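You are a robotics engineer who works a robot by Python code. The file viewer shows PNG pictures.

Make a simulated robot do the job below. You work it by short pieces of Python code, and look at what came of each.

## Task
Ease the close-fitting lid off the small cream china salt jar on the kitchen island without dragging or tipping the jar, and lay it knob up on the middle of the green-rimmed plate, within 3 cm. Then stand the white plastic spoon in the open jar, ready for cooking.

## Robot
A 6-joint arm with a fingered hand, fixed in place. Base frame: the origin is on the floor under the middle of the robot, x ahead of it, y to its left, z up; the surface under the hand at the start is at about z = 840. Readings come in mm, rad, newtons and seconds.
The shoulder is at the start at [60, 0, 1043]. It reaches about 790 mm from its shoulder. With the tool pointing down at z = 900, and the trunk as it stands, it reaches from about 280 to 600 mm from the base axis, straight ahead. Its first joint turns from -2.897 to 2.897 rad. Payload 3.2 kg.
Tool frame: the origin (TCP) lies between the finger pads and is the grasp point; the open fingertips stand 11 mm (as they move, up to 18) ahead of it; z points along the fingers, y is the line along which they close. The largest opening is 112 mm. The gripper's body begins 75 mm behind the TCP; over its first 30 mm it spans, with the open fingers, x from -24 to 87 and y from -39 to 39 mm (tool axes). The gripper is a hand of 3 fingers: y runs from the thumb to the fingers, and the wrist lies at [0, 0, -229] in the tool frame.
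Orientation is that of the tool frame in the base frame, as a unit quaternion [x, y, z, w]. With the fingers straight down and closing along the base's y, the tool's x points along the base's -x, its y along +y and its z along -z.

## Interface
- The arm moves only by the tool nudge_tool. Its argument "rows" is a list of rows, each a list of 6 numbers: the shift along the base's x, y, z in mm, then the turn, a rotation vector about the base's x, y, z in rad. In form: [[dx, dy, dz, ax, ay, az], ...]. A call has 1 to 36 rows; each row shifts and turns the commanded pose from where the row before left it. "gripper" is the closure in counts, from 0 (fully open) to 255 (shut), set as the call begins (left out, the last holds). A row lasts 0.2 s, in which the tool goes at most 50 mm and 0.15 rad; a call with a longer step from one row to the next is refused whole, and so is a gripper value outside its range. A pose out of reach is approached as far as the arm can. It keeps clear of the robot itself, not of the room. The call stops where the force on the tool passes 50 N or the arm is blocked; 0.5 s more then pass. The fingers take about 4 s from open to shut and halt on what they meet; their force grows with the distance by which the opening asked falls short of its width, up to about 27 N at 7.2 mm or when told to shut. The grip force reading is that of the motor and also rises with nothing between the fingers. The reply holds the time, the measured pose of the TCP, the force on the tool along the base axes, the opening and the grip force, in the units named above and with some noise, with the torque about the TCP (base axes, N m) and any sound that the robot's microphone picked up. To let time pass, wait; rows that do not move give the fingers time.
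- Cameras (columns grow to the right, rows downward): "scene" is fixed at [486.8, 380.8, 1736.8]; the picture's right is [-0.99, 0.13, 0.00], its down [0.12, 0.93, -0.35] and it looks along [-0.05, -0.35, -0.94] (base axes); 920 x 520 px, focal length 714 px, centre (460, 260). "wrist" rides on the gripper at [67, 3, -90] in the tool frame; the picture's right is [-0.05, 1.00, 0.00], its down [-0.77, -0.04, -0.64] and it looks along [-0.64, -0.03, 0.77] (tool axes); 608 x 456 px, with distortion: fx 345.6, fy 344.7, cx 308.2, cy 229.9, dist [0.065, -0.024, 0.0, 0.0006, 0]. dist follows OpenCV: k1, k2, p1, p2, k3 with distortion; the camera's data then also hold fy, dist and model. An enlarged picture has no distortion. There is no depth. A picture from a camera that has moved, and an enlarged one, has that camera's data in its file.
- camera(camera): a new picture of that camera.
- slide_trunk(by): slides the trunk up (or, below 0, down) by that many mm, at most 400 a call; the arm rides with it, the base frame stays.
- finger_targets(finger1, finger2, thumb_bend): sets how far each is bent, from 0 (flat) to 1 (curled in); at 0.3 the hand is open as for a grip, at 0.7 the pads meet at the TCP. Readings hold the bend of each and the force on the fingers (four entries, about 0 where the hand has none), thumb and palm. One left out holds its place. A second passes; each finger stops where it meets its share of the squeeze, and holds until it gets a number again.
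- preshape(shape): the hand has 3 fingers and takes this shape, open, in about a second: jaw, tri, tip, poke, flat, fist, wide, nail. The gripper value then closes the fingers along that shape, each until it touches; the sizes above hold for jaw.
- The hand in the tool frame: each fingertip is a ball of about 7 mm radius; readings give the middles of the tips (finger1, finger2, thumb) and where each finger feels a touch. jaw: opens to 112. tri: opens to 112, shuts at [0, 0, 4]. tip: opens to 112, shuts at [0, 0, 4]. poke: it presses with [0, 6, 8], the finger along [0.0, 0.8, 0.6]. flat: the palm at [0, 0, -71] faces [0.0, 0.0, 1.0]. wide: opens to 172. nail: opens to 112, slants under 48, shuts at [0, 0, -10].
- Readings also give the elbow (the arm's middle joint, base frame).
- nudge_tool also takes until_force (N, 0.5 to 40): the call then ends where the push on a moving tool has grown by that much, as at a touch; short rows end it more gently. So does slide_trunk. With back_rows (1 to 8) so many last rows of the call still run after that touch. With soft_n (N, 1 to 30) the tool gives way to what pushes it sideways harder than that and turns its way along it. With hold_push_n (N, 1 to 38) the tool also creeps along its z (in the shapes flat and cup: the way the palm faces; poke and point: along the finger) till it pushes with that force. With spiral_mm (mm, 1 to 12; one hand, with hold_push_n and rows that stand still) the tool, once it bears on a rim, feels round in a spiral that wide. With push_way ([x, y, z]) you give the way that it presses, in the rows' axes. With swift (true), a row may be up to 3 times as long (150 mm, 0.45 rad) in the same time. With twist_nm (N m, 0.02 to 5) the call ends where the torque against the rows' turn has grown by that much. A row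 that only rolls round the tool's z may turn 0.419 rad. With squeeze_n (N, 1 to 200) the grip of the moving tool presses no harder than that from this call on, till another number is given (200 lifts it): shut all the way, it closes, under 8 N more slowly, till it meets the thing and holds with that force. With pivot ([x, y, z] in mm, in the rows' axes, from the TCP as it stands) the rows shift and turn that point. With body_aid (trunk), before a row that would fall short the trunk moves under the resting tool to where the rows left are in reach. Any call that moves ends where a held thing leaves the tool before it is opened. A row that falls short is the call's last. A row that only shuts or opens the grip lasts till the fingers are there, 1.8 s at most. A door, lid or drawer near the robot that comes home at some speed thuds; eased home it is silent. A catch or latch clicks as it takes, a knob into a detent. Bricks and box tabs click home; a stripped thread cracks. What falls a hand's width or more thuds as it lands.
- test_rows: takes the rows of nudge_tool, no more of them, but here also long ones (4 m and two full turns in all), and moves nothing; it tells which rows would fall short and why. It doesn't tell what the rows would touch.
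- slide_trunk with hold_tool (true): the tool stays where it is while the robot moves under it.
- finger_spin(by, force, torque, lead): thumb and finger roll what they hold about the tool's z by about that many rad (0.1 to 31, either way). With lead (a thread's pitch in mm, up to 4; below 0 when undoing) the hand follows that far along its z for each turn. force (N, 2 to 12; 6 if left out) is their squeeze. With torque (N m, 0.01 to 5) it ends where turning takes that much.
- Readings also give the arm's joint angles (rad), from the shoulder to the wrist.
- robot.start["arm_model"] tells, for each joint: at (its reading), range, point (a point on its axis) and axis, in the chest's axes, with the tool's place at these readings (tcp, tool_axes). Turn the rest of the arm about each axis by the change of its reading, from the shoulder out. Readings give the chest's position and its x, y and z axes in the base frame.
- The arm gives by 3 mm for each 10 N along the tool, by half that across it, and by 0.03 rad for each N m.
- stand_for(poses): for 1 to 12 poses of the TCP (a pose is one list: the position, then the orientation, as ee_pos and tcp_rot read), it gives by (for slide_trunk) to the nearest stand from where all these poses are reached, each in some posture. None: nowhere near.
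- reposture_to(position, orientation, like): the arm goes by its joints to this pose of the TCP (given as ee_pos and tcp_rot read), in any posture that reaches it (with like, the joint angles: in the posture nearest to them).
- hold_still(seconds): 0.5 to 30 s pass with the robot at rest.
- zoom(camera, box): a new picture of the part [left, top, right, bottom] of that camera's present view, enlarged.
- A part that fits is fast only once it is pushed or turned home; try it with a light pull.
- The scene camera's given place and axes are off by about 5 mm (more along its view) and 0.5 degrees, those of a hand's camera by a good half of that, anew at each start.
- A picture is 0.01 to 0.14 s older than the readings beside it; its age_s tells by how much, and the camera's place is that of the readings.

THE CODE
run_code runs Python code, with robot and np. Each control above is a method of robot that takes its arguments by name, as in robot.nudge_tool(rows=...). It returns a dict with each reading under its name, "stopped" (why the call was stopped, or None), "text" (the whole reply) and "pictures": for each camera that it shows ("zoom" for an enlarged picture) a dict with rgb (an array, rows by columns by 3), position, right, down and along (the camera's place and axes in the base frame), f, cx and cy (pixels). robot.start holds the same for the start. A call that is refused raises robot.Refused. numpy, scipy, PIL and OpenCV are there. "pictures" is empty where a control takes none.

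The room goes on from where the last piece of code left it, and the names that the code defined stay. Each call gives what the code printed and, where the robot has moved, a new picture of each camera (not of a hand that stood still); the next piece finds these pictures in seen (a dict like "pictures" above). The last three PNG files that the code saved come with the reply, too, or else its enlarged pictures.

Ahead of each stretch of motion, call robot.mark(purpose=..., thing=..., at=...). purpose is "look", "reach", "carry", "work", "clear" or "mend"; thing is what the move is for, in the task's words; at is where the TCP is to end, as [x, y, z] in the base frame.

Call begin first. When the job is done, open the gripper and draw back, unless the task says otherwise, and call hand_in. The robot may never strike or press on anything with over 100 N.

Request:
begin()

```text
The code runs in /workdir/runs/start0.
t: 0.0
ee_pos: [403.1, 20.1, 1112.7]
tcp_rot: [0.001, 1.0, 0.0, 0.0]
wrist_force: [-0.6, 0.0, -0.6]
moment: [0.02, -0.01, 0.02]
width: 111.9
finger_force: 0.1
shape: jaw
bend: [0.3, 0.3, 0.3]
finger forces: [0.1, 0.1, 0.0, 0.0, 0.0, 0.0]
fingertips: [[9.3, 62.8, 5.5], [-9.7, 61.2, 5.2], [-0.3, -63.2, 4.2]]
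joint angles: [-0.056, 0.159, 0.0, 1.496, -0.559, 1.794, -2.072]
elbow: [139.5, 5.1, 1329.4]
trunk travel left (down, up): [-526.0, 64.0]
chest position: [0.6, 0.4, 1043.5]
chest axes: [[1.0, -0.0004, 0.0], [0.0004, 1.0, -0.0001], [0.0, 0.0001, 1.0]]
at 0 s; pictures: scene, wrist
```

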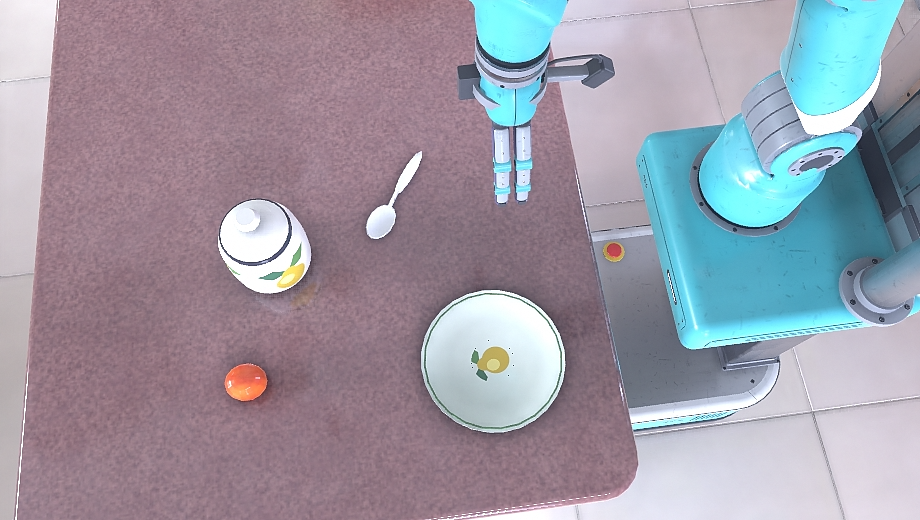

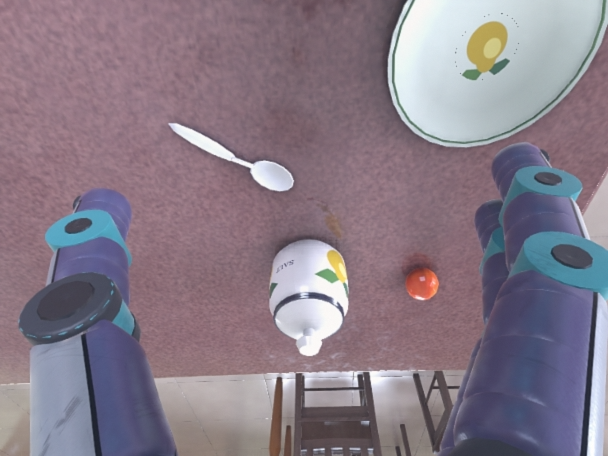

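```python
import pprint
s=robot.start
for k,v in s.items():
    if k not in('pictures','text'): print(k, v)
for c,p in s['pictures'].items():
    print(c,{k:v for k,v in p.items() if k!='rgb'})
z1=robot.zoom(camera='scene',box=[190,180,345,310])
z2=robot.zoom(camera='wrist',box=[250,225,370,365])
z3=robot.zoom(camera='scene',box=[335,135,460,255])
for z in (z1,z2,z3):
    p=z['pictures']['zoom']; print({k:v for k,v in p.items() if k!='rgb'},p['rgb'].shape)
```

```text
stopped None
t 0.0
ee_pos [403.1, 20.1, 1112.7]
tcp_rot [0.001, 1.0, 0.0, 0.0]
wrist_force [-0.6, 0.0, -0.6]
moment [0.02, -0.01, 0.02]
width 111.9
finger_force 0.1
shape jaw
bend [0.3, 0.3, 0.3]
finger forces [0.1, 0.1, 0.0, 0.0, 0.0, 0.0]
fingertips [[9.3, 62.8, 5.5], [-9.7, 61.2, 5.2], [-0.3, -63.2, 4.2]]
joint angles [-0.056, 0.159, 0.0, 1.496, -0.559, 1.794, -2.072]
elbow [139.5, 5.1, 1329.4]
trunk travel left (down, up) [-526.0, 64.0]
chest position [0.6, 0.4, 1043.5]
chest axes [[1.0, -0.0004, 0.0], [0.0004, 1.0, -0.0001], [0.0, 0.0001, 1.0]]
arm_model {'at': [-0.05672, 0.15848, 0.0, 1.49627, -0.55885, 1.79385, -2.07258], 'range': [[-2.86234, 2.86234], [-1.46608, 2.05949], [0.0, 0.0], [0.03491, 2.56563], [-2.86234, 2.86234], [-2.86234, 2.86234], [-3.00197, 3.00197]], 'point': [[60.0, -0.1, -152.2], [60.0, -0.1, 0.1], [74.0, 0.7, 87.7], [140.1, 4.4, 286.8], [226.1, 9.3, 313.5], [402.8, 19.4, 298.6], [402.9, 19.4, 228.6]], 'axis': [[0.0, 0.0001, -1.0], [-0.0567, 0.9984, 0.0001], [0.0, 0.0, 0.0], [-0.0567, 0.9984, 0.0001], [0.9949, 0.0565, -0.0839], [0.4175, 0.7591, -0.4994], [0.0004, 0.0008, -1.0]], 'slides': [False, False, False, False, False, False, False], 'tcp': [402.9, 19.5, 69.9], 'tool_axes': [[-1.0, 0.0012, -0.0004], [0.0012, 1.0, 0.0008], [0.0004, 0.0008, -1.0]]}
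scene {'position': array([ 486.8,  380.8, 1736.8]), 'right': array([-0.9912,  0.132 ,  0.    ]), 'down': array([ 0.1235,  0.9271, -0.3539]), 'along': array([-0.0467, -0.3508, -0.9353]), 'f': 714.3, 'cx': 460.0, 'cy': 260.0, 'age_s': 0.104}
wrist {'position': array([ 334.5,   23.3, 1203.7]), 'right': array([ 4.760e-02,  9.988e-01, -7.000e-04]), 'down': array([ 0.7701, -0.0363,  0.6369]), 'along': array([ 0.6362, -0.0309, -0.7709]), 'f': 345.6, 'cx': 308.2, 'cy': 229.9, 'fy': 344.7, 'dist': array([ 0.065 , -0.024 ,  0.    ,  0.0006,  0.    ]), 'model': 'radial', 'age_s': 0.046}
{'position': array([ 486.8,  380.8, 1736.8]), 'right': array([-0.9912,  0.132 ,  0.    ]), 'down': array([ 0.1235,  0.9271, -0.3539]), 'along': array([-0.0467, -0.3508, -0.9353]), 'f': 2857.4, 'cx': 1230.0, 'cy': 320.0, 'age_s': 0.104} (520, 920, 3)
{'position': array([ 334.5,   23.3, 1203.7]), 'right': array([ 4.760e-02,  9.988e-01, -7.000e-04]), 'down': array([ 0.7701, -0.0363,  0.6369]), 'along': array([ 0.6362, -0.0309, -0.7709]), 'f': 1128.4, 'cx': 298.1, 'cy': 16.0, 'age_s': 0.046} (454, 608, 3)
{'position': array([ 486.8,  380.8, 1736.8]), 'right': array([-0.9912,  0.132 ,  0.    ]), 'down': array([ 0.1235,  0.9271, -0.3539]), 'along': array([-0.0467, -0.3508, -0.9353]), 'f': 3095.5, 'cx': 730.8, 'cy': 541.7, 'age_s': 0.104} (520, 920, 3)
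at 0 s; pictures: 002_zoom.png, 003_zoom.png, 004_zoom.png
```

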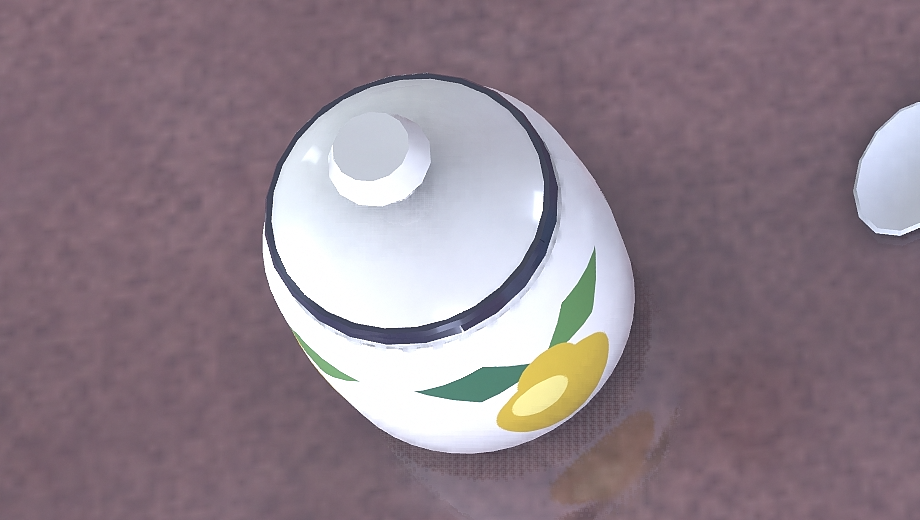

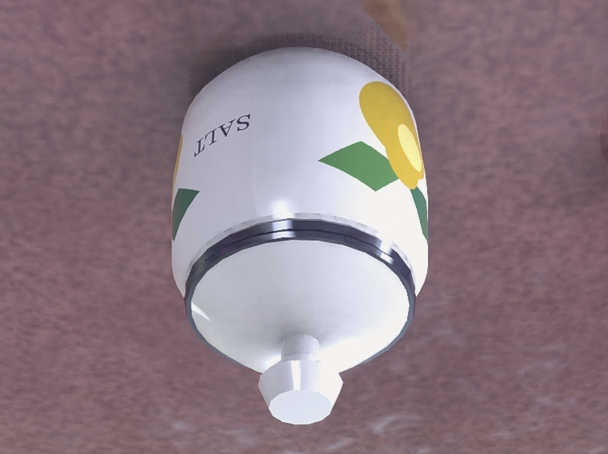

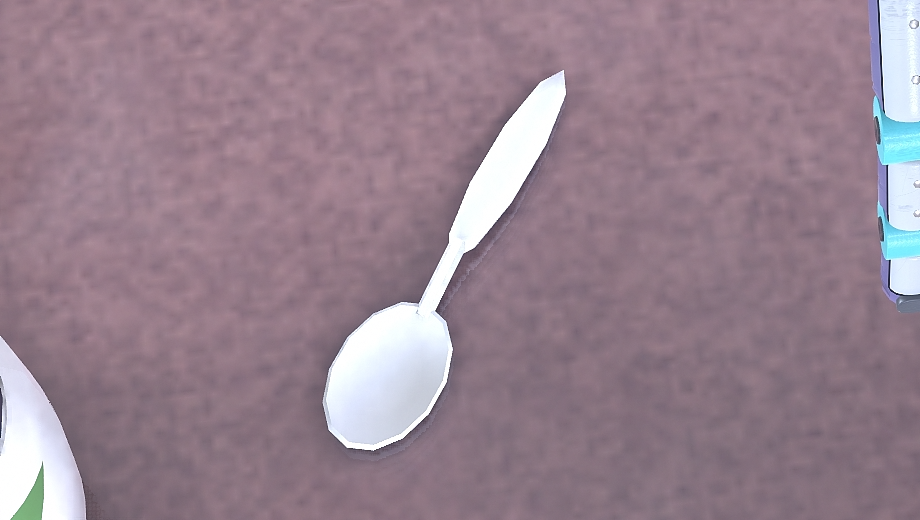

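```python
import cv2
from scipy.spatial.transform import Rotation as R
from PIL import Image
def ray(p,u,v):
    if 'dist' in p:
        K=np.array([[p['f'],0,p['cx']],[0,p['fy'],p['cy']],[0,0,1]])
        x,y=cv2.undistortPoints(np.array([[[u,v]]],float),K,np.array(p['dist']))[0,0]
    else:
        x=(u-p['cx'])/p['f']; y=(v-p['cy'])/p['f']
    d=np.array(p['along'])+x*np.array(p['right'])+y*np.array(p['down'])
    return np.array(p['position'],float),d/np.linalg.norm(d)
def onz(p,u,v,z):
    o,d=ray(p,u,v); return o+d*(z-o[2])/d[2]
def tri(*obs):
    A=np.zeros((3,3));b=np.zeros(3);rs=[]
    for p,u,v in obs:
        o,d=ray(p,u,v);M=np.eye(3)-np.outer(d,d);A+=M;b+=M@o;rs.append((o,M))
    X=np.linalg.solve(A,b)
    return X,[round(float(np.linalg.norm(M@(X-o))),1) for o,M in rs]
def proj(p,X):
    X=np.atleast_2d(X)-np.array(p['position'])
    z=X@np.array(p['along']);x=X@np.array(p['right'])/z;y=X@np.array(p['down'])/z
    if 'dist' in p:
        k1,k2,p1,p2,k3=p['dist'];r2=x*x+y*y;s=1+k1*r2+k2*r2*r2+k3*r2**3
        x,y=x*s+2*p1*x*y+p2*(r2+2*x*x),y*s+p1*(r2+2*y*y)+2*p2*x*y
        return np.c_[x*p['f']+p['cx'],y*p['fy']+p['cy']]
    return np.c_[x*p['f']+p['cx'],y*p['f']+p['cy']]
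np.set_printoptions(precision=3,suppress=True)
P1=z1['pictures']['zoom'];P2=z2['pictures']['zoom'];P3=z3['pictures']['zoom']
S0=s['pictures']['scene'];W0=s['pictures']['wrist']
print('knob top',tri((P1,370,146),(P2,300,407)))
print('tomato',tri((S0,246,382),(W0,421.5,284)))
print('spoon tip',tri((P3,564,70),(W0,168.5,123.5)))
print('plate lemon',tri((S0,493,365.5),(W0,492,47.5)))
z4=robot.zoom(camera='wrist',box=[155,100,310,210]);P4=z4['pictures']['zoom']
z5=robot.zoom(camera='scene',box=[400,280,585,440]);P5=z5['pictures']['zoom']
z6=robot.zoom(camera='wrist',box=[380,0,608,160]);P6=z6['pictures']['zoom']
```

```text
knob top (array([688.743,   9.731, 985.729]), [3.4, 3.4])
tomato (array([728.363, 173.423, 858.026]), [3.2, 3.2])
spoon tip (array([ 475.5  , -128.677,  844.342]), [3.6, 3.6])
plate lemon (array([420.786, 191.215, 839.048]), [1.6, 1.6])
at 0 s; pictures: 005_zoom.png, 006_zoom.png, 007_zoom.png
```

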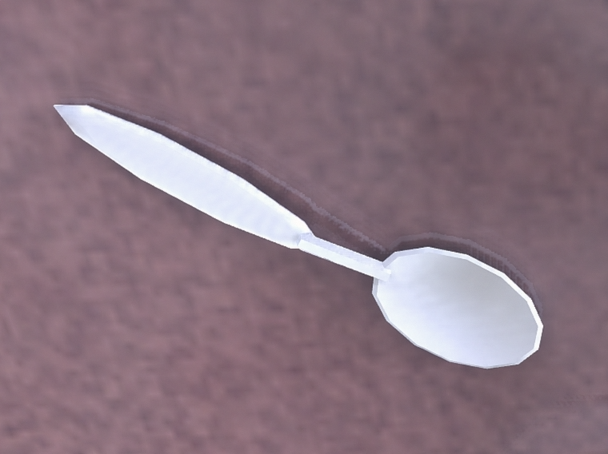

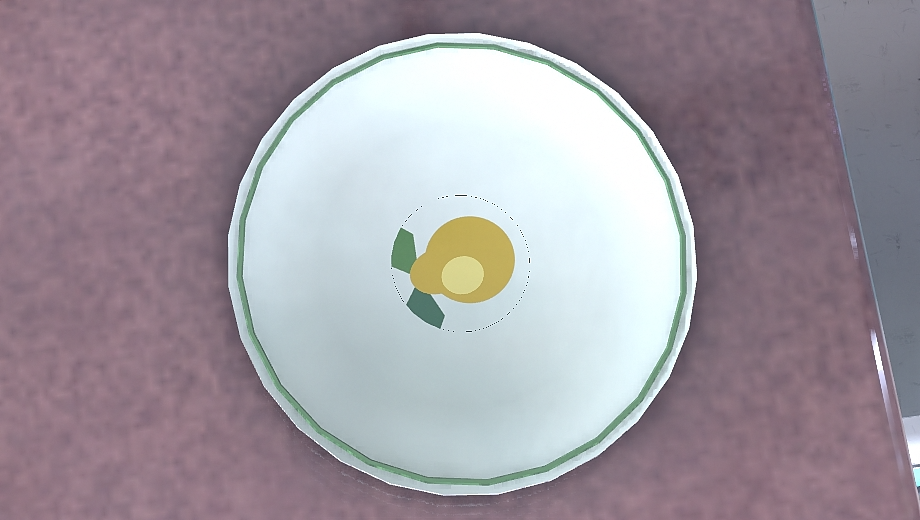

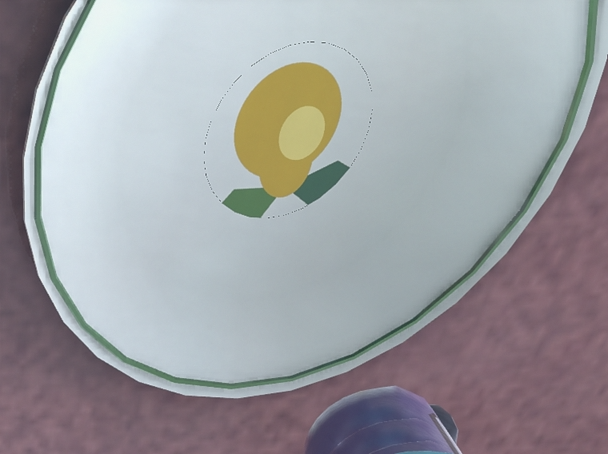

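```python
print('plate centre',tri((P5,460.5,263.5),(P6,288,131)))
print('leaf corners',tri((P5,402,228),(P6,222.5,203)),tri((P5,440,328),(P6,349,168)))
print('spoon tip',tri((P3,564,70),(P4,53,105)))
print('spoon neck1',tri((P3,458,244),(P4,303,241)))
print('spoon neck2',tri((P3,424,312),(P4,388,273)))
print('spoon bowl end',tri((P3,347,447),(P4,539,349)))
z7=robot.zoom(camera='wrist',box=[265,285,355,362]);P7=z7['pictures']['zoom']
z8=robot.zoom(camera='scene',box=[205,190,315,277]);P8=z8['pictures']['zoom']
Image.fromarray(P7['rgb']).resize((1216,908),Image.LANCZOS).save('a.png')
Image.fromarray(P8['rgb']).save('b.png')
for p in (P7,P8): print({k:v for k,v in p.items() if k!='rgb'},p['rgb'].shape)
```

```text
plate centre (array([420.273, 185.902, 840.453]), [1.4, 1.4])
leaf corners (array([441.847, 168.623, 841.986]), [2.3, 2.3]) (array([432.459, 210.039, 841.991]), [1.9, 1.9])
spoon tip (array([ 475.524, -129.127,  843.828]), [3.8, 3.8])
spoon neck1 (array([516.644, -68.106, 848.357]), [3.6, 3.6])
spoon neck2 (array([529.737, -46.37 , 845.778]), [3.1, 3.1])
spoon bowl end (array([558.411,  -4.051, 844.626]), [3.3, 3.3])
{'position': array([ 334.5,   23.3, 1203.7]), 'right': array([ 0.048,  0.999, -0.001]), 'down': array([ 0.77 , -0.036,  0.637]), 'along': array([ 0.636, -0.031, -0.771]), 'f': 2059.6, 'cx': 293.3, 'cy': -328.3, 'age_s': 0.046} (454, 608, 3)
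{'position': array([ 486.8,  380.8, 1736.8]), 'right': array([-0.991,  0.132,  0.   ]), 'down': array([ 0.123,  0.927, -0.354]), 'along': array([-0.047, -0.351, -0.935]), 'f': 4269.6, 'cx': 1655.4, 'cy': 418.4, 'age_s': 0.104} (520, 920, 3)
at 0 s; pictures: a.png, b.png
```

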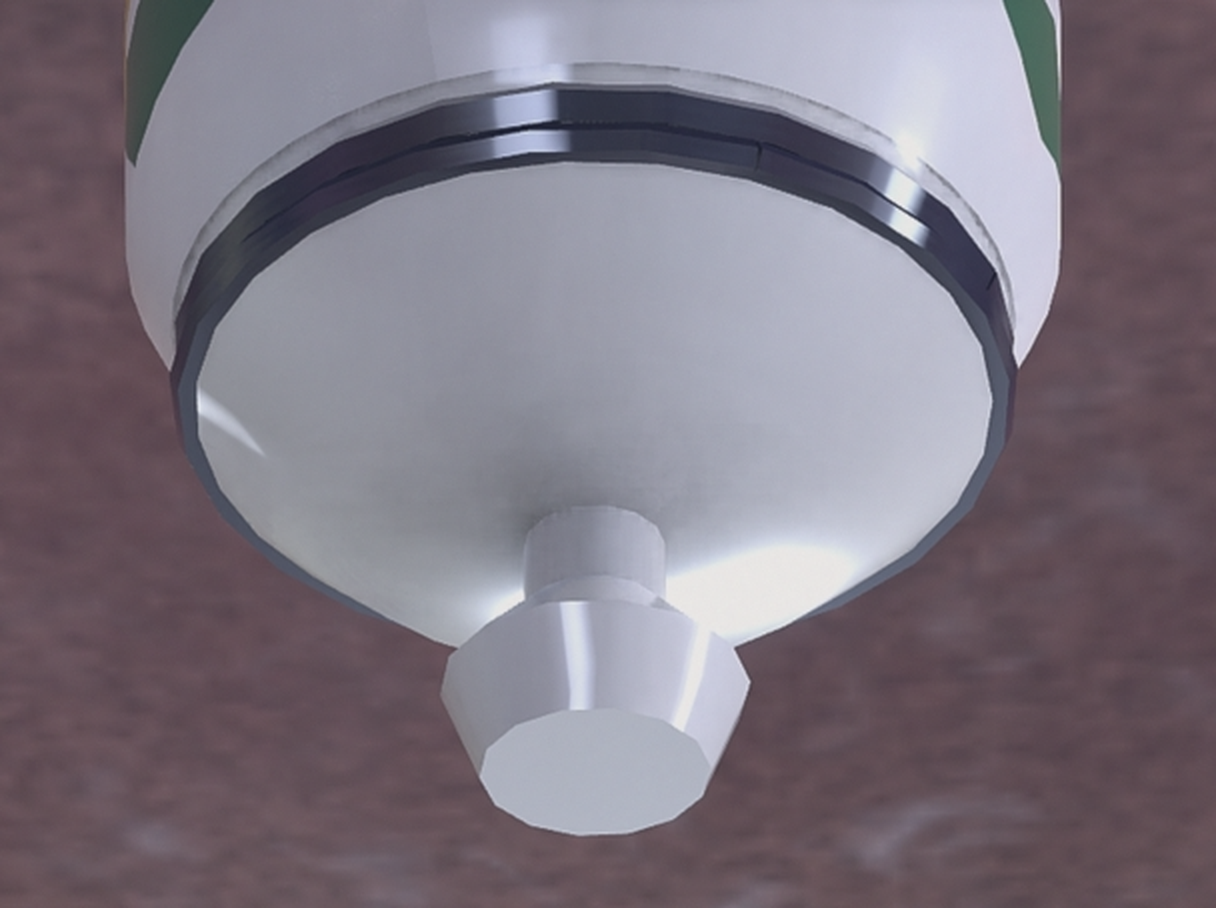

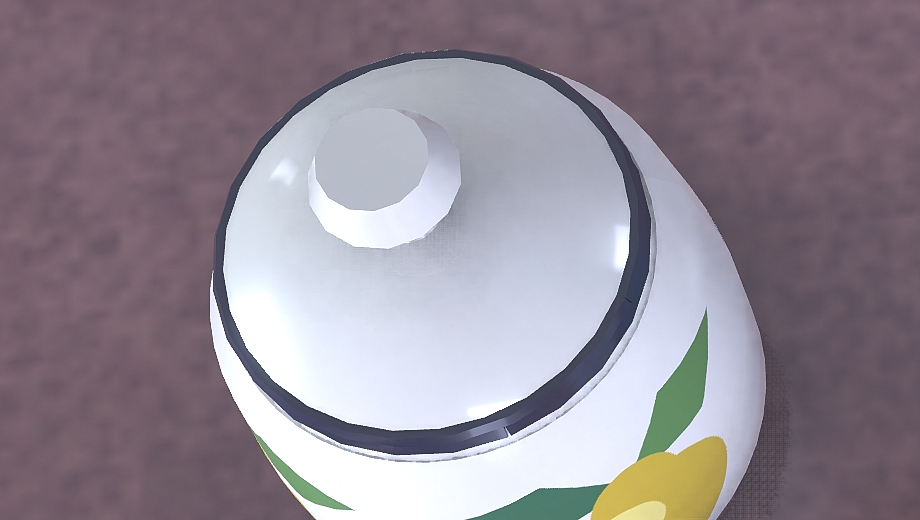

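```python
from scipy.optimize import least_squares
def fitcirc(p,pts,z):
    X=np.array([onz(p,u,v,z)[:2] for u,v in pts])
    r=least_squares(lambda q:np.linalg.norm(X-q[:2],axis=1)-q[2],np.r_[X.mean(0),10])
    return r.x,np.abs(r.fun).max()
def fitzr(p,pts,c,z0=950):
    def f(q):
        X=np.array([onz(p,u,v,q[0])[:2] for u,v in pts]);return np.linalg.norm(X-c,axis=1)-q[1]
    r=least_squares(f,[z0,20]);return r.x,np.abs(r.fun).max()
top=np.array([(481,777),(492,742),(524,719),(570,709),(620,710),(668,722),(700,746),(711,768),(701,795),(660,826),(600,835),(545,828),(500,806)])/2
c,e=fitcirc(P7,top,985.7);print('top',c,e)
wide=np.array([(441,692),(447,656),(490,620),(560,601),(625,601),(690,618),(735,648),(750,683)])/2
print('wide',fitzr(P7,wide,c[:2],975))
neck=np.array([(524,548),(540,519),(572,507),(612,506),(645,519),(665,548)])/2
print('neckbase',fitzr(P7,neck,c[:2],960))
neck2=np.array([(526,601),(555,581),(595,575),(630,581),(660,597)])/2
print('necktop',fitzr(P7,neck2,c[:2],965))
rim=np.array([(197,420),(215,322),(330,221),(480,170),(600,161),(755,170),(915,240),(985,345),(990,425),(955,510),(260,530)])/2
print('lid inner rim',fitzr(P7,rim,c[:2],940))
seam=np.array([(260,222),(340,175),(440,138),(555,123),(640,125),(760,141),(890,198),(970,258)])/2
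print('seam',fitzr(P7,seam,c[:2],940))
tops=[(315,165),(324,133),(345,115),(372,108),(400,112),(420,130),(428,155),(421,183),(400,203),(372,211),(343,206),(322,190)]
cs,e=fitcirc(P8,tops,985.7);print('scene top',cs,e)
rims=[(223,270),(240,190),(310,105),(375,68),(450,58),(535,78),(595,130),(630,215),(612,300),(545,383),(470,420),(390,430),(320,410),(255,352)]
print('scene rim',fitzr(P8,rims,cs[:2],940))
for z in (930,935,940,945): print(z,fitcirc(P8,rims,z),fitcirc(P7,rim,z))
wides=[(308,185),(322,220),(355,245),(395,247),(432,230),(455,198),(460,160),(445,128)]
print('scene wide',fitzr(P8,wides,cs[:2],975))
AM=s['arm_model']
def fk(q,chest=np.array([0.6,0.4,1043.5]),pts=False):
    T=np.eye(4);out=[]
    for i in range(7):
        a=np.array(AM['axis'][i]);p=np.array(AM['point'][i])
        out.append((T@np.r_[p,1])[:3]+chest)
        if np.linalg.norm(a)<.5: continue
        Rm=R.from_rotvec(a/np.linalg.norm(a)*(q[i]-AM['at'][i])).as_matrix()
        M=np.eye(4);M[:3,:3]=Rm;M[:3,3]=p-Rm@p;T=T@M
    pos=(T@np.r_[AM['tcp'],1])[:3]+chest
    Rt=T[:3,:3]@np.array(AM['tool_axes']).T
    return (pos,Rt,out) if pts else (pos,Rt)
R0=R.from_quat([0,1,0,0])
for t in (0,10,15,20,25,30,35,45):
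    Rt=R.from_rotvec([0,-np.radians(t),0])*R0
    r=robot.stand_for(poses=[[689,10,970,*Rt.as_quat()],[689,10,1010,*Rt.as_quat()]])
    print(t,r['text'])
```

```text
top [692.627   6.88   11.126] 0.3131734715225978
wide (array([976.596,  15.22 ]), np.float64(0.21161532457110077))
neckbase (array([960.499,   7.115]), np.float64(0.21689410097807116))
necktop (array([968.807,   7.455]), np.float64(0.13150780084080882))
lid inner rim (array([944.519,  41.556]), np.float64(1.262696043766546))
seam (array([942.41 ,  44.118]), np.float64(0.3373239745689034))
scene top [687.257  13.587  10.965] 0.2778976371464612
scene rim (array([945.853,  40.517]), np.float64(0.5775123155780761))
930 (array([691.291,   6.235,  41.329]), np.float64(0.6062993597658135)) (array([712.692,   6.291,  43.871]), np.float64(1.0921469171193934))
935 (array([690.023,   8.556,  41.073]), np.float64(0.6025419253864328)) (array([705.783,   6.602,  43.07 ]), np.float64(1.0721953891377822))
940 (array([688.756,  10.877,  40.817]), np.float64(0.5987844939583837)) (array([698.874,   6.913,  42.268]), np.float64(1.052243859947751))
945 (array([687.489,  13.199,  40.56 ]), np.float64(0.5950270620872544)) (array([691.965,   7.223,  41.467]), np.float64(1.0322923294077597))
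scene wide (array([976.501,  14.77 ]), np.float64(0.5323933237589085))
0 by: None
10 by: None
15 by: None
20 by: None
25 by: None
30 by: None
35 by: 0.0
45 by: 0.0
at 0 s; pictures: scene, wrist
```

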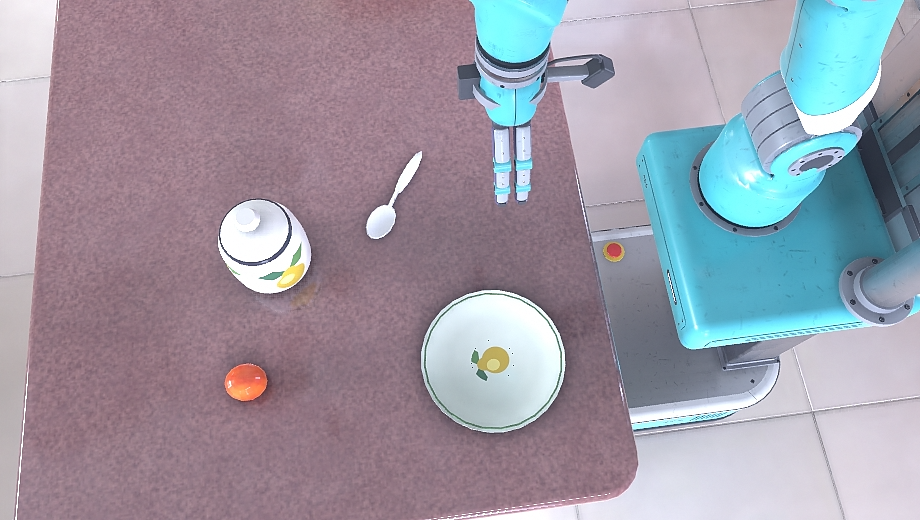

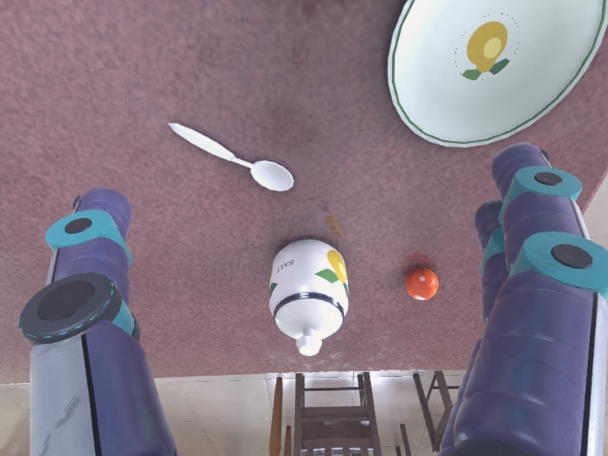

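```python
from scipy.spatial.transform import Slerp
idx=[0,1,3,4,5,6]
def ik(pos,Rt,q0,chest=np.array([0.6,0.4,1043.5])):
    def f(x):
        q=np.zeros(7);q[idx]=x
        p,Rm=fk(q,chest)
        return np.r_[p-pos,200*R.from_matrix(Rm@Rt.as_matrix().T).as_rotvec(),0.01*(x-np.array(q0)[idx])]
    r=least_squares(f,np.array(q0)[idx]);q=np.zeros(7);q[idx]=r.x
    return q,np.linalg.norm(r.fun[:6])
def ori(yaw,tilt):
    return R.from_rotvec([0,0,np.radians(yaw)])*R.from_rotvec([0,-np.radians(tilt),0])*R0
def track(wps,q0,n=8,chest=np.array([0.6,0.4,1043.5])):
    q=np.array(q0)
    for a,b in zip(wps[:-1],wps[1:]):
        a=np.array(a,float);b=np.array(b,float);em=0
        for t in np.linspace(0,1,n+1)[1:]:
            w=a+(b-a)*t;q,e=ik(w[:3],ori(w[3],w[4]),q,chest);em=max(em,e)
        print(b,q[idx],round(em,1),'minz',min(round(p[2]) for p in fk(q,chest,pts=True)[2][3:]))
    return q
q0=s['joint angles']
q=track([[403,20,1113,0,0],[650,10,1025,0,40],[688,10,979,0,40],[688,10,1020,0,40],[420,186,960,25,40],[420,186,885,25,40],[390,170,950,25,30]],q0)
print('B');qb=track([[390,170,950,25,30],[495,-100,920,-123.5,0],[495,-100,845,-123.5,0],[495,-100,950,-123.5,0],[700,10,1080,0,70],[700,10,960,0,70]],q)
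print('A');qa=track([[390,170,950,25,30],[495,-100,920,56.5,0],[495,-100,845,56.5,0],[495,-100,950,56.5,0],[690,10,1080,160,-70],[690,10,960,160,-70]],q)
```

```text
[ 650.   10. 1025.    0.   40.] [-0.022  0.575  1.406 -0.168  0.536 -1.662] 0.0 minz 1147
[688.  10. 979.   0.  40.] [-0.02   0.765  1.241 -0.16   0.508 -1.657] 0.0 minz 1101
[ 688.   10. 1020.    0.   40.] [-0.02   0.724  1.157 -0.192  0.653 -1.703] 0.0 minz 1142
[420. 186. 960.  25.  40.] [-0.5    0.16   2.373  0.463 -0.113 -1.926] 0.0 minz 1082
[420. 186. 885.  25.  40.] [-0.5    0.415  2.436  0.223 -0.472 -1.498] 0.0 minz 1007
[390. 170. 950.  25.  30.] [-0.494  0.12   2.359  2.98  -0.165 -4.421] 0.0 minz 1087
B
[ 495.  -100.   920.  -123.5    0. ] [ 0.227  0.651  1.477  3.468 -1.19  -2.458] 0.0 minz 1079
[ 495.  -100.   845.  -123.5    0. ] [ 0.227  0.785  1.544  3.393 -0.948 -2.533] 0.0 minz 1004
[ 495.  -100.   950.  -123.5    0. ] [ 0.227  0.611  1.427  3.505 -1.3   -2.421] 0.0 minz 1109
[ 700.   10. 1080.    0.   70.] [-0.023  0.57   1.586  0.161 -0.274 -1.584] 0.0 minz 1134
[700.  10. 960.   0.  70.] [-0.023  0.808  1.671  0.207 -0.65  -1.431] 0.0 minz 1014
A
[ 495.  -100.   920.    56.5    0. ] [ 0.227  0.651  1.477  3.468 -1.19  -5.599] 0.0 minz 1079
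[ 495.  -100.   845.    56.5    0. ] [ 0.227  0.785  1.544  3.393 -0.948 -5.674] 0.0 minz 1004
[ 495.  -100.   950.    56.5    0. ] [ 0.227  0.611  1.427  3.505 -1.3   -5.562] 0.0 minz 1109
[ 690.   10. 1080.  160.  -70.] [-0.192  0.604  1.525  1.453 -0.611 -5.609] 0.0 minz 1134
[690.  10. 960. 160. -70.] [-0.192  0.835  1.611  1.087 -0.789 -5.061] 0.0 minz 1014
at 0 s; pictures: none, as the robot has not moved
```

```python
def track2(wps,q0,n=12,chest=np.array([0.6,0.4,1043.5])):
    q=np.array(q0)
    for a,b in zip(wps[:-1],wps[1:]):
        a=np.array(a,float);b=np.array(b,float);em=0;m6=9;dq=0
        for t in np.linspace(0,1,n+1)[1:]:
            w=a+(b-a)*t;qn,e=ik(w[:3],ori(w[3],w[4]),q,chest);em=max(em,e);m6=min(m6,abs(qn[5]));dq=max(dq,np.abs(qn-q).max());q=qn
        print(b,q[idx],'err',round(em,1),'min6',round(m6,2),'dq',round(dq,2))
    return q
for yp in (0,-15):
    print('yaw',yp)
    q=track2([[403,20,1113,0,0],[650,10,1025,0,38],[688,10,979,0,38],[688,10,1020,0,38],[420,186,960,yp,38],[420,186,885,yp,38],[390,190,950,yp,38],[495,-100,920,-123.5,0],[495,-100,845,-123.5,0],[495,-100,950,-123.5,0]],q0)
for yf in (-25,-35,-45):
    print(yf);track2([[495,-100,950,-123.5,0],[705,0,1080,yf,70],[705,0,960,yf,70],[650,40,1040,yf,70]],q)
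```

```text
yaw 0
[ 650.   10. 1025.    0.   38.] [-0.022  0.593  1.355 -0.184  0.615 -1.689] err 0.0 min6 0.62 dq 0.1
[688.  10. 979.   0.  38.] [-0.02   0.783  1.186 -0.176  0.591 -1.684] err 0.0 min6 0.59 dq 0.02
[ 688.   10. 1020.    0.   38.] [-0.02   0.747  1.094 -0.212  0.74  -1.73 ] err 0.0 min6 0.6 dq 0.01
[420. 186. 960.   0.  38.] [-0.704  0.223  2.251 -1.407  0.497  0.146] err 0.0 min6 0.34 dq 0.22
[420. 186. 885.   0.  38.] [-0.704  0.448  2.314 -2.047  0.507  0.841] err 0.0 min6 0.47 dq 0.06
[390. 190. 950.   0.  38.] [-0.788  0.2    2.341 -1.511  0.534  0.315] err 0.0 min6 0.5 dq 0.05
[ 495.  -100.   920.  -123.5    0. ] [ 0.227  0.651  1.478 -0.326  1.189  0.031] err 0.0 min6 0.61 dq 0.22
[ 495.  -100.   845.  -123.5    0. ] [ 0.227  0.784  1.546 -0.251  0.947  0.107] err 0.0 min6 0.95 dq 0.02
[ 495.  -100.   950.  -123.5    0. ] [ 0.227  0.611  1.429 -0.363  1.299 -0.005] err 0.0 min6 0.97 dq 0.03
yaw -15
[ 650.   10. 1025.    0.   38.] [-0.022  0.593  1.355 -0.184  0.615 -1.689] err 0.0 min6 0.62 dq 0.1
[688.  10. 979.   0.  38.] [-0.02   0.783  1.186 -0.176  0.591 -1.684] err 0.0 min6 0.59 dq 0.02
[ 688.   10. 1020.    0.   38.] [-0.02   0.747  1.094 -0.212  0.74  -1.73 ] err 0.0 min6 0.6 dq 0.01
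[420. 186. 960. -15.  38.] [-0.782  0.298  2.134 -1.283  0.749  0.161] err 0.0 min6 0.46 dq 0.22
[420. 186. 885. -15.  38.] [-0.782  0.502  2.194 -1.627  0.656  0.634] err 0.0 min6 0.66 dq 0.04
[390. 190. 950. -15.  38.] [-0.863  0.277  2.22  -1.331  0.768  0.289] err 0.0 min6 0.66 dq 0.03
[ 495.  -100.   920.  -123.5    0. ] [ 0.227  0.651  1.478 -0.326  1.189  0.031] err 0.0 min6 0.81 dq 0.14
[ 495.  -100.   845.  -123.5    0. ] [ 0.227  0.784  1.546 -0.251  0.947  0.107] err 0.0 min6 0.95 dq 0.02
[ 495.  -100.   950.  -123.5    0. ] [ 0.227  0.611  1.429 -0.363  1.299 -0.005] err 0.0 min6 0.97 dq 0.03
-25
[ 705.    0. 1080.  -25.   70.] [-0.199  0.681  1.383 -1.85   0.69   0.191] err 0.0 min6 0.69 dq 0.26
[705.   0. 960. -25.  70.] [-0.199  0.896  1.473 -2.277  0.799  0.652] err 0.0 min6 0.69 dq 0.05
[ 650.   40. 1040.  -25.   70.] [-0.319  0.612  1.684 -2.094  0.861  0.479] err 0.0 min6 0.81 dq 0.03
-35
[ 705.    0. 1080.  -35.   70.] [-0.257  0.774  1.206 -1.719  0.938 -0.008] err 0.0 min6 0.94 dq 0.17
[705.   0. 960. -35.  70.] [-0.257  0.973  1.304 -2.009  0.953  0.397] err 0.0 min6 0.93 dq 0.04
[ 650.   40. 1040.  -35.   70.] [-0.375  0.695  1.523 -1.905  1.055  0.276] err 0.0 min6 0.96 dq 0.03
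-45
[ 705.    0. 1080.  -45.   70.] [-0.299  0.913  0.937 -1.658  1.208 -0.21 ] err 0.0 min6 1.21 dq 0.16
[705.   0. 960. -45.  70.] [-0.299  1.085  1.059 -1.826  1.153  0.154] err 0.0 min6 1.15 dq 0.04
[ 650.   40. 1040.  -45.   70.] [-0.413  0.804  1.311 -1.794  1.274  0.09 ] err 0.0 min6 1.16 dq 0.03
at 0 s; pictures: none, as the robot has not moved
```

```python
CP=np.array(s['ee_pos'],float);CR=R.from_quat(s['tcp_rot'])
def show(r):
    for k in ('stopped','t','ee_pos','tcp_rot','wrist_force','moment','width','finger_force','bend','finger forces','fingertips','joint angles'):
        print(k,r.get(k),end='; ')
    print({k:v for k,v in r.items() if k not in ('stopped','t','ee_pos','tcp_rot','wrist_force','moment','width','finger_force','bend','finger forces','fingertips','joint angles','text','pictures','chest axes','elbow','trunk travel left (down, up)')})
def plan(wps,v=35,w=0.12,ease=True):
    # wps: list of (pos,Rot); smooth path from commanded pose
    Ps=[CP]+[np.array(p,float) for p,_ in wps];Rs=[CR]+[r for _,r in wps]
    d=[max(np.linalg.norm(b-a)/v,(rb*ra.inv()).magnitude()/w,1e-3) for a,b,ra,rb in zip(Ps[:-1],Ps[1:],Rs[:-1],Rs[1:])]
    T=np.r_[0,np.cumsum(d)];n=int(np.ceil(T[-1]+(1.6 if ease and T[-1]>2 else 0)))
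    wt=np.ones(n)
    if ease and n>=4: wt[0]=.5;wt[-1]=.3;wt[-2]=.7
    ts=np.clip(np.cumsum(wt)/wt.sum()*T[-1],0,T[-1])
    sl=Slerp(T,R.concatenate(Rs));rows=[];p0=CP;r0=CR
    for t in ts:
        p=np.array([np.interp(t,T,[x[i] for x in Ps]) for i in range(3)]);r=sl(t)
        rows.append([float(x) for x in np.r_[p-p0,(r*r0.inv()).as_rotvec()]]);p0=p;r0=r
    return rows
def go(wps,v=35,w=0.12,ease=True,still=0,**kw):
    global CP,CR,last
    rows=plan(wps,v,w,ease)+[[0]*6]*still
    last=robot.nudge_tool(rows=rows,**kw)
    if last['stopped']: CP=np.array(last['ee_pos'],float);CR=R.from_quat(last['tcp_rot'])
    else: CP=np.array(wps[-1][0],float);CR=wps[-1][1]
    show(last);return last
RL=ori(0,38);zt=RL.apply([0,0,1])
pre=np.array([691,8,978])-55*zt
print(robot.test_rows(rows=plan([(pre,RL)]))['text'])
robot.mark(purpose='reach',thing='lid of the salt jar',at=[689,8,980])
r=go([(pre,RL)],v=30,gripper=120)
```

```text
every row is in reach
fingertips at the last pose, as now bent (base frame): [[652.0, 70.0, 1012.0], [668.0, 70.0, 1024.0], [659.0, -55.0, 1019.0]]
stopped None; t 2.7; ee_pos [656.0, 6.8, 1020.0]; tcp_rot [0.0, 0.946, 0.0, 0.325]; wrist_force [0.7, 0.1, -0.1]; moment [0.01, -0.01, 0.01]; width 58.8; finger_force 0.0; bend [0.49, 0.49, 0.49]; finger forces [0.0, 0.0, 0.1, 0.0, 0.0, 0.0]; fingertips [[9.9, 35.9, 3.4], [-10.2, 36.6, 4.8], [0.2, -36.9, 3.1]]; joint angles [-0.014, 0.621, 0.0, 1.314, -0.178, 0.63, -1.709]; {'shape': 'jaw', "joints allow a turn about the tool's z of": [4.712, -1.222], 'chest position': [0.5, 0.3, 1043.5]}
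at 3 s; pictures: scene, wrist
```

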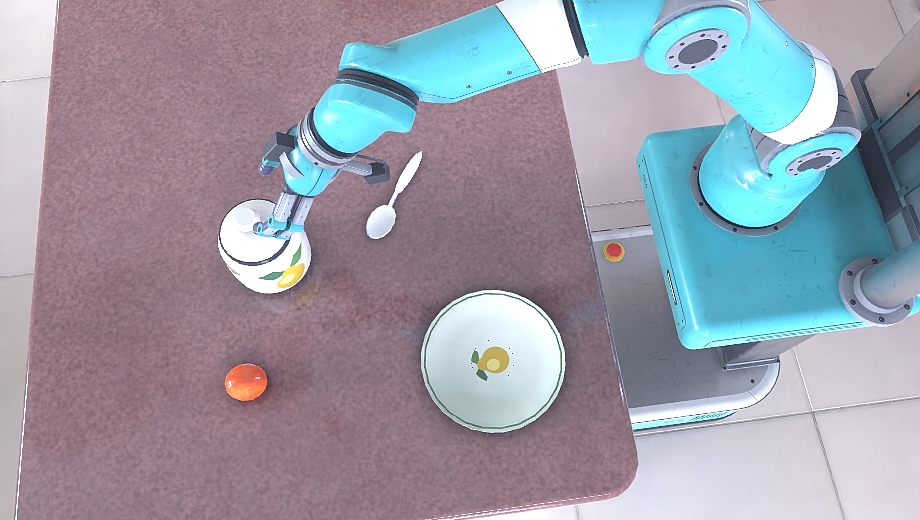

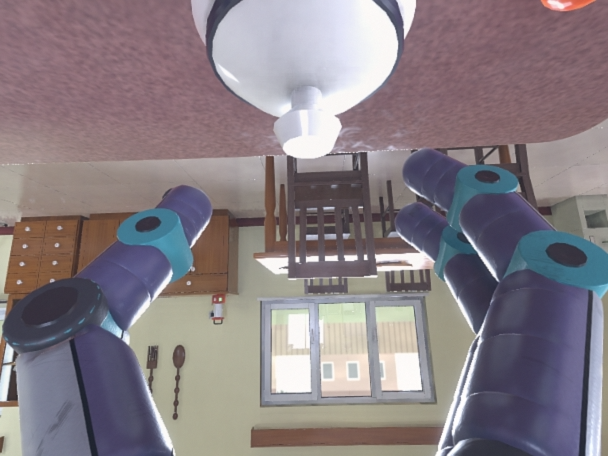

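```python
W1=seen['wrist'];S1=seen['scene'];r1=last
z9=robot.zoom(camera='wrist',box=[248,75,368,165]);P9=z9['pictures']['zoom']
print({k:v for k,v in P9.items() if k!='rgb'})
Image.fromarray(P9['rgb']).resize((1216,912),Image.LANCZOS).save('a.png')
print(P9['rgb'].shape)
def sphere_outline(p,C,rad):
    d=C-np.array(p['position']);L=np.linalg.norm(d);d/=L
    a=np.cross(d,[0.3,0.5,0.8]);a/=np.linalg.norm(a);b=np.cross(d,a)
    th=np.linspace(0,2*np.pi,40)
    return proj(p,C+rad*(np.outer(np.cos(th),a)+np.outer(np.sin(th),b)))
def circ(c,z,rad,n=60):
    th=np.linspace(0,2*np.pi,n);return np.c_[c[0]+rad*np.cos(th),c[1]+rad*np.sin(th),np.full(n,z)]
def draw(p,curves,name,k=2):
    im=cv2.resize(np.ascontiguousarray(p['rgb']),None,fx=k,fy=k,interpolation=cv2.INTER_CUBIC)
    for c in curves: cv2.polylines(im,[np.round(c*k*16).astype(np.int32)],False,(255,0,0),1,cv2.LINE_AA,4)
    Image.fromarray(im).save(name)
def tipsb(r): return np.array(r['ee_pos'])+R.from_quat(r['tcp_rot']).apply(np.array(r['fingertips']))
draw(W1,[sphere_outline(W1,C,7) for C in tipsb(r1)],'b.png')
for t in (26,28,30,32):
    print(t,robot.test_rows(rows=plan([([689,8,981],ori(0,t)),([689,8,1005],ori(0,t))]))['text'], ik(np.array([689,8,1005]),ori(0,t),r1['joint angles']))
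```

```text
{'position': array([ 547.6,    9.9, 1050.6]), 'right': array([0.034, 0.999, 0.029]), 'down': array([ 0.216, -0.035,  0.976]), 'along': array([ 0.976, -0.027, -0.217]), 'f': 1758.5, 'cx': 305.1, 'cy': 782.4, 'age_s': 0.04}
(454, 608, 3)
26 every row is in reach
fingertips at the last pose, as now bent (base frame): [[681.0, 43.0, 998.0], [699.0, 43.0, 1006.0], [690.0, -30.0, 1003.0]] (array([-0.015,  1.   ,  0.   ,  0.564, -0.38 ,  1.326, -1.927]), np.float64(5.444304554625249e-06))
28 every row is in reach
fingertips at the last pose, as now bent (base frame): [[681.0, 43.0, 997.0], [699.0, 43.0, 1007.0], [690.0, -30.0, 1003.0]] (array([-0.015,  0.935,  0.   ,  0.708, -0.333,  1.186, -1.878]), np.float64(3.094020834610395e-06))
30 every row is in reach
fingertips at the last pose, as now bent (base frame): [[682.0, 43.0, 997.0], [699.0, 43.0, 1007.0], [690.0, -30.0, 1003.0]] (array([-0.015,  0.887,  0.   ,  0.817, -0.298,  1.07 , -1.84 ]), np.float64(2.0647240442480746e-06))
32 every row is in reach
fingertips at the last pose, as now bent (base frame): [[682.0, 43.0, 997.0], [699.0, 43.0, 1007.0], [690.0, -30.0, 1003.0]] (array([-0.015,  0.848,  0.   ,  0.908, -0.267,  0.965, -1.807]), np.float64(1.4380516714890503e-06))
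at 3 s; pictures: scene, wrist, a.png, b.png
```

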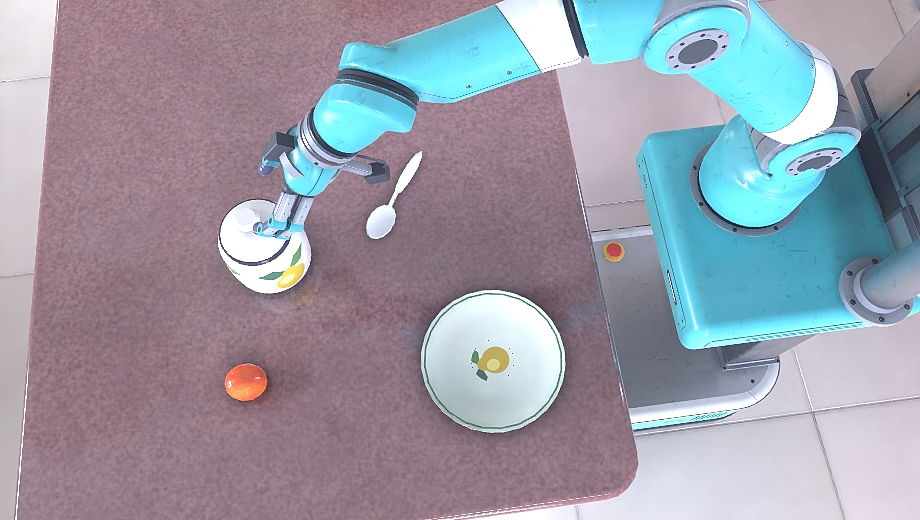

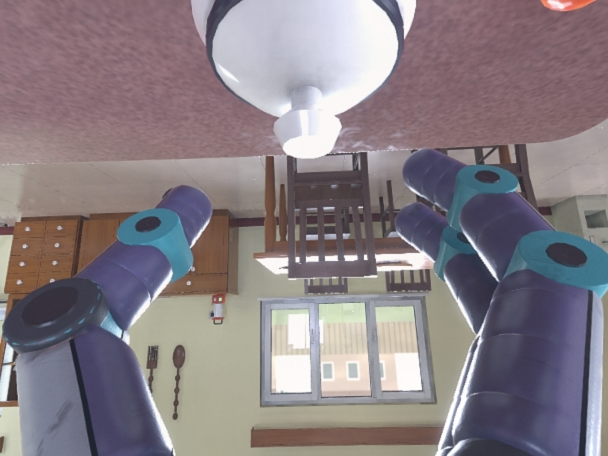

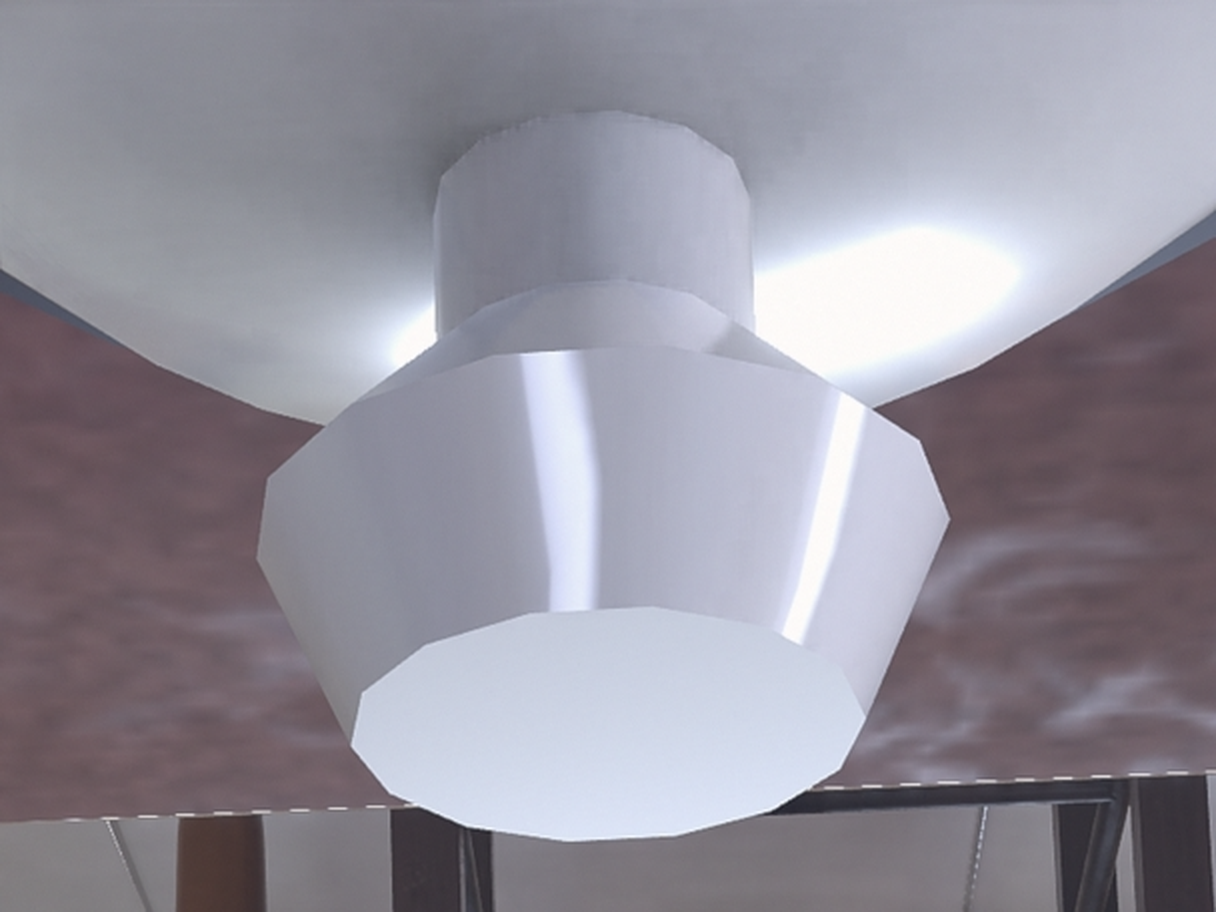

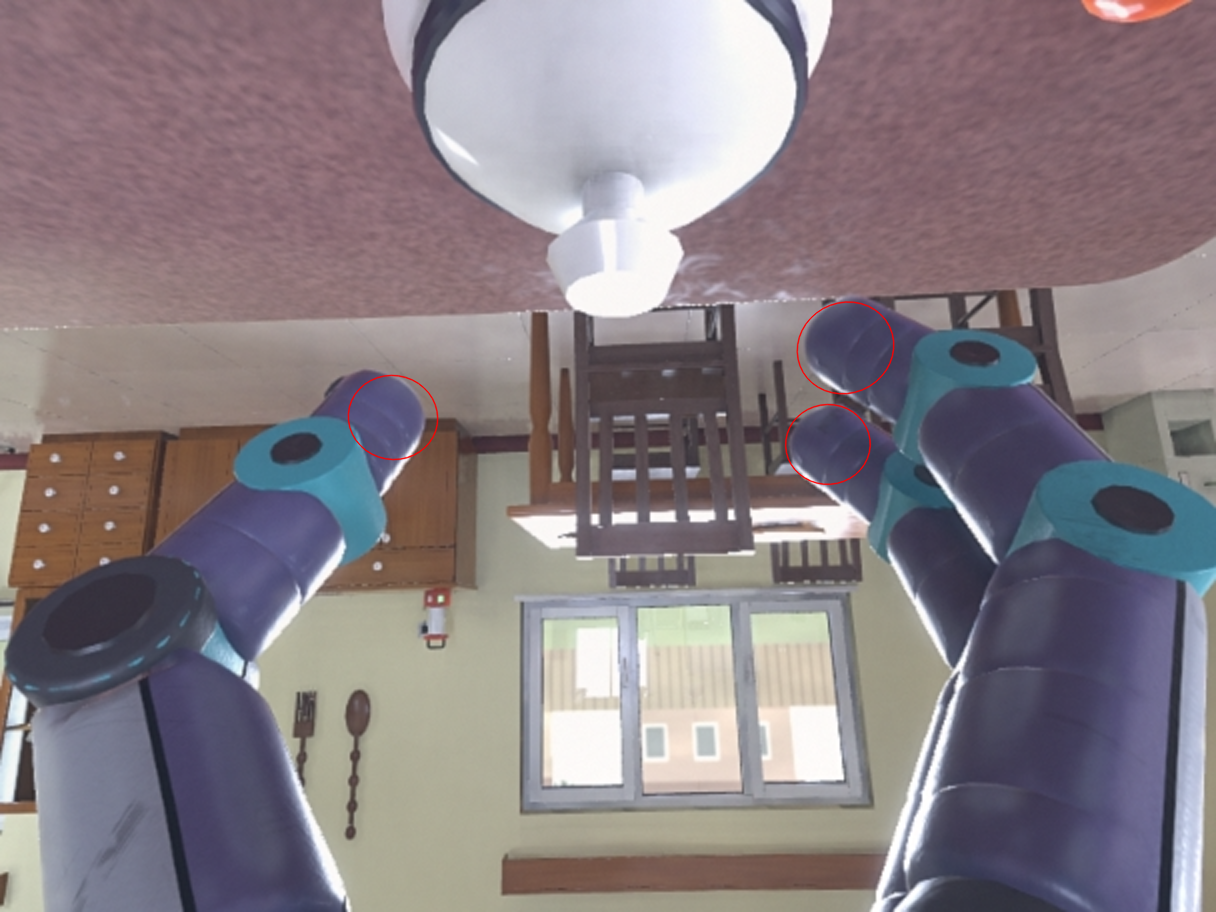

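```python
top2=np.array([(352,744),(363,692),(425,645),(531,614),(653,607),(765,627),(840,667),(866,717),(842,769),(776,810),(679,835),(571,841),(468,827),(391,793)])/np.array([2,912/454])
wide2=np.array([(257,557),(268,477),(352,403),(497,355),(665,345),(817,375),(919,440),(950,519)])/np.array([2,912/454])
for z in (982,984,986,988,990):
    print(z,fitcirc(P9,top2,z),fitcirc(P7,top,z),fitcirc(P8,tops,z)[0])
c2,_=fitcirc(P9,top2,986)
print(fitzr(P9,wide2,c2[:2],976))
# average some readings
ps=[robot.camera(camera='wrist') for i in range(4)]
for p in ps: print(p.get('ee_pos'),p.get('wrist_force'),p['pictures']['wrist']['position'],p['pictures']['wrist']['along'],p.get('t'))
print(CP)
```

```text
982 (array([688.784,   6.905,  11.231]), np.float64(0.0768482239356203)) (array([698.705,   6.601,  11.315]), np.float64(0.31848880174860916)) [688.245  11.778  11.019]
984 (array([684.668,   6.992,  10.903]), np.float64(0.07460775067028003)) (array([695.419,   6.752,  11.213]), np.float64(0.31561564990018276)) [687.711  12.756  10.99 ]
986 (array([680.552,   7.079,  10.576]), np.float64(0.07236727780323804)) (array([692.134,   6.902,  11.111]), np.float64(0.31274249895665385)) [687.177  13.734  10.961]
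988 (array([676.436,   7.167,  10.248]), np.float64(0.07012680470019994)) (array([688.848,   7.053,  11.009]), np.float64(0.30986934793358856)) [686.643  14.711  10.932]
990 (array([672.32 ,   7.254,   9.921]), np.float64(0.06788633144543077)) (array([685.563,   7.204,  10.907]), np.float64(0.3069961961413199)) [686.11   15.689  10.903]
(array([977.306,  14.394]), np.float64(0.047086558878350004))
None None [ 547.6    9.9 1050.6] [ 0.976 -0.027 -0.217] None
None None [ 547.6    9.9 1050.6] [ 0.976 -0.027 -0.217] None
None None [ 547.6    9.9 1050.6] [ 0.976 -0.027 -0.217] None
None None [ 547.6    9.9 1050.6] [ 0.976 -0.027 -0.217] None
[ 657.139    8.    1021.341]
at 3 s; pictures: none, as the robot has not moved
```

```python
z10=robot.zoom(camera='scene',box=[215,180,325,267]);P10=z10['pictures']['zoom']
draw(P10,[sphere_outline(P10,C,7) for C in tipsb(r1)]+[proj(P10,circ([686,7.5],983.8,11))],'a.png',k=1.5)
sub=dict(S0);sub['rgb']=S0['rgb'][140:220,470:560];sub['cx']=S0['cx']-470;sub['cy']=S0['cy']-140
draw(sub,[sphere_outline(sub,C,7) for C in tipsb(s)],'b.png',k=8)
```

```text
at 3 s; pictures: a.png, b.png
```

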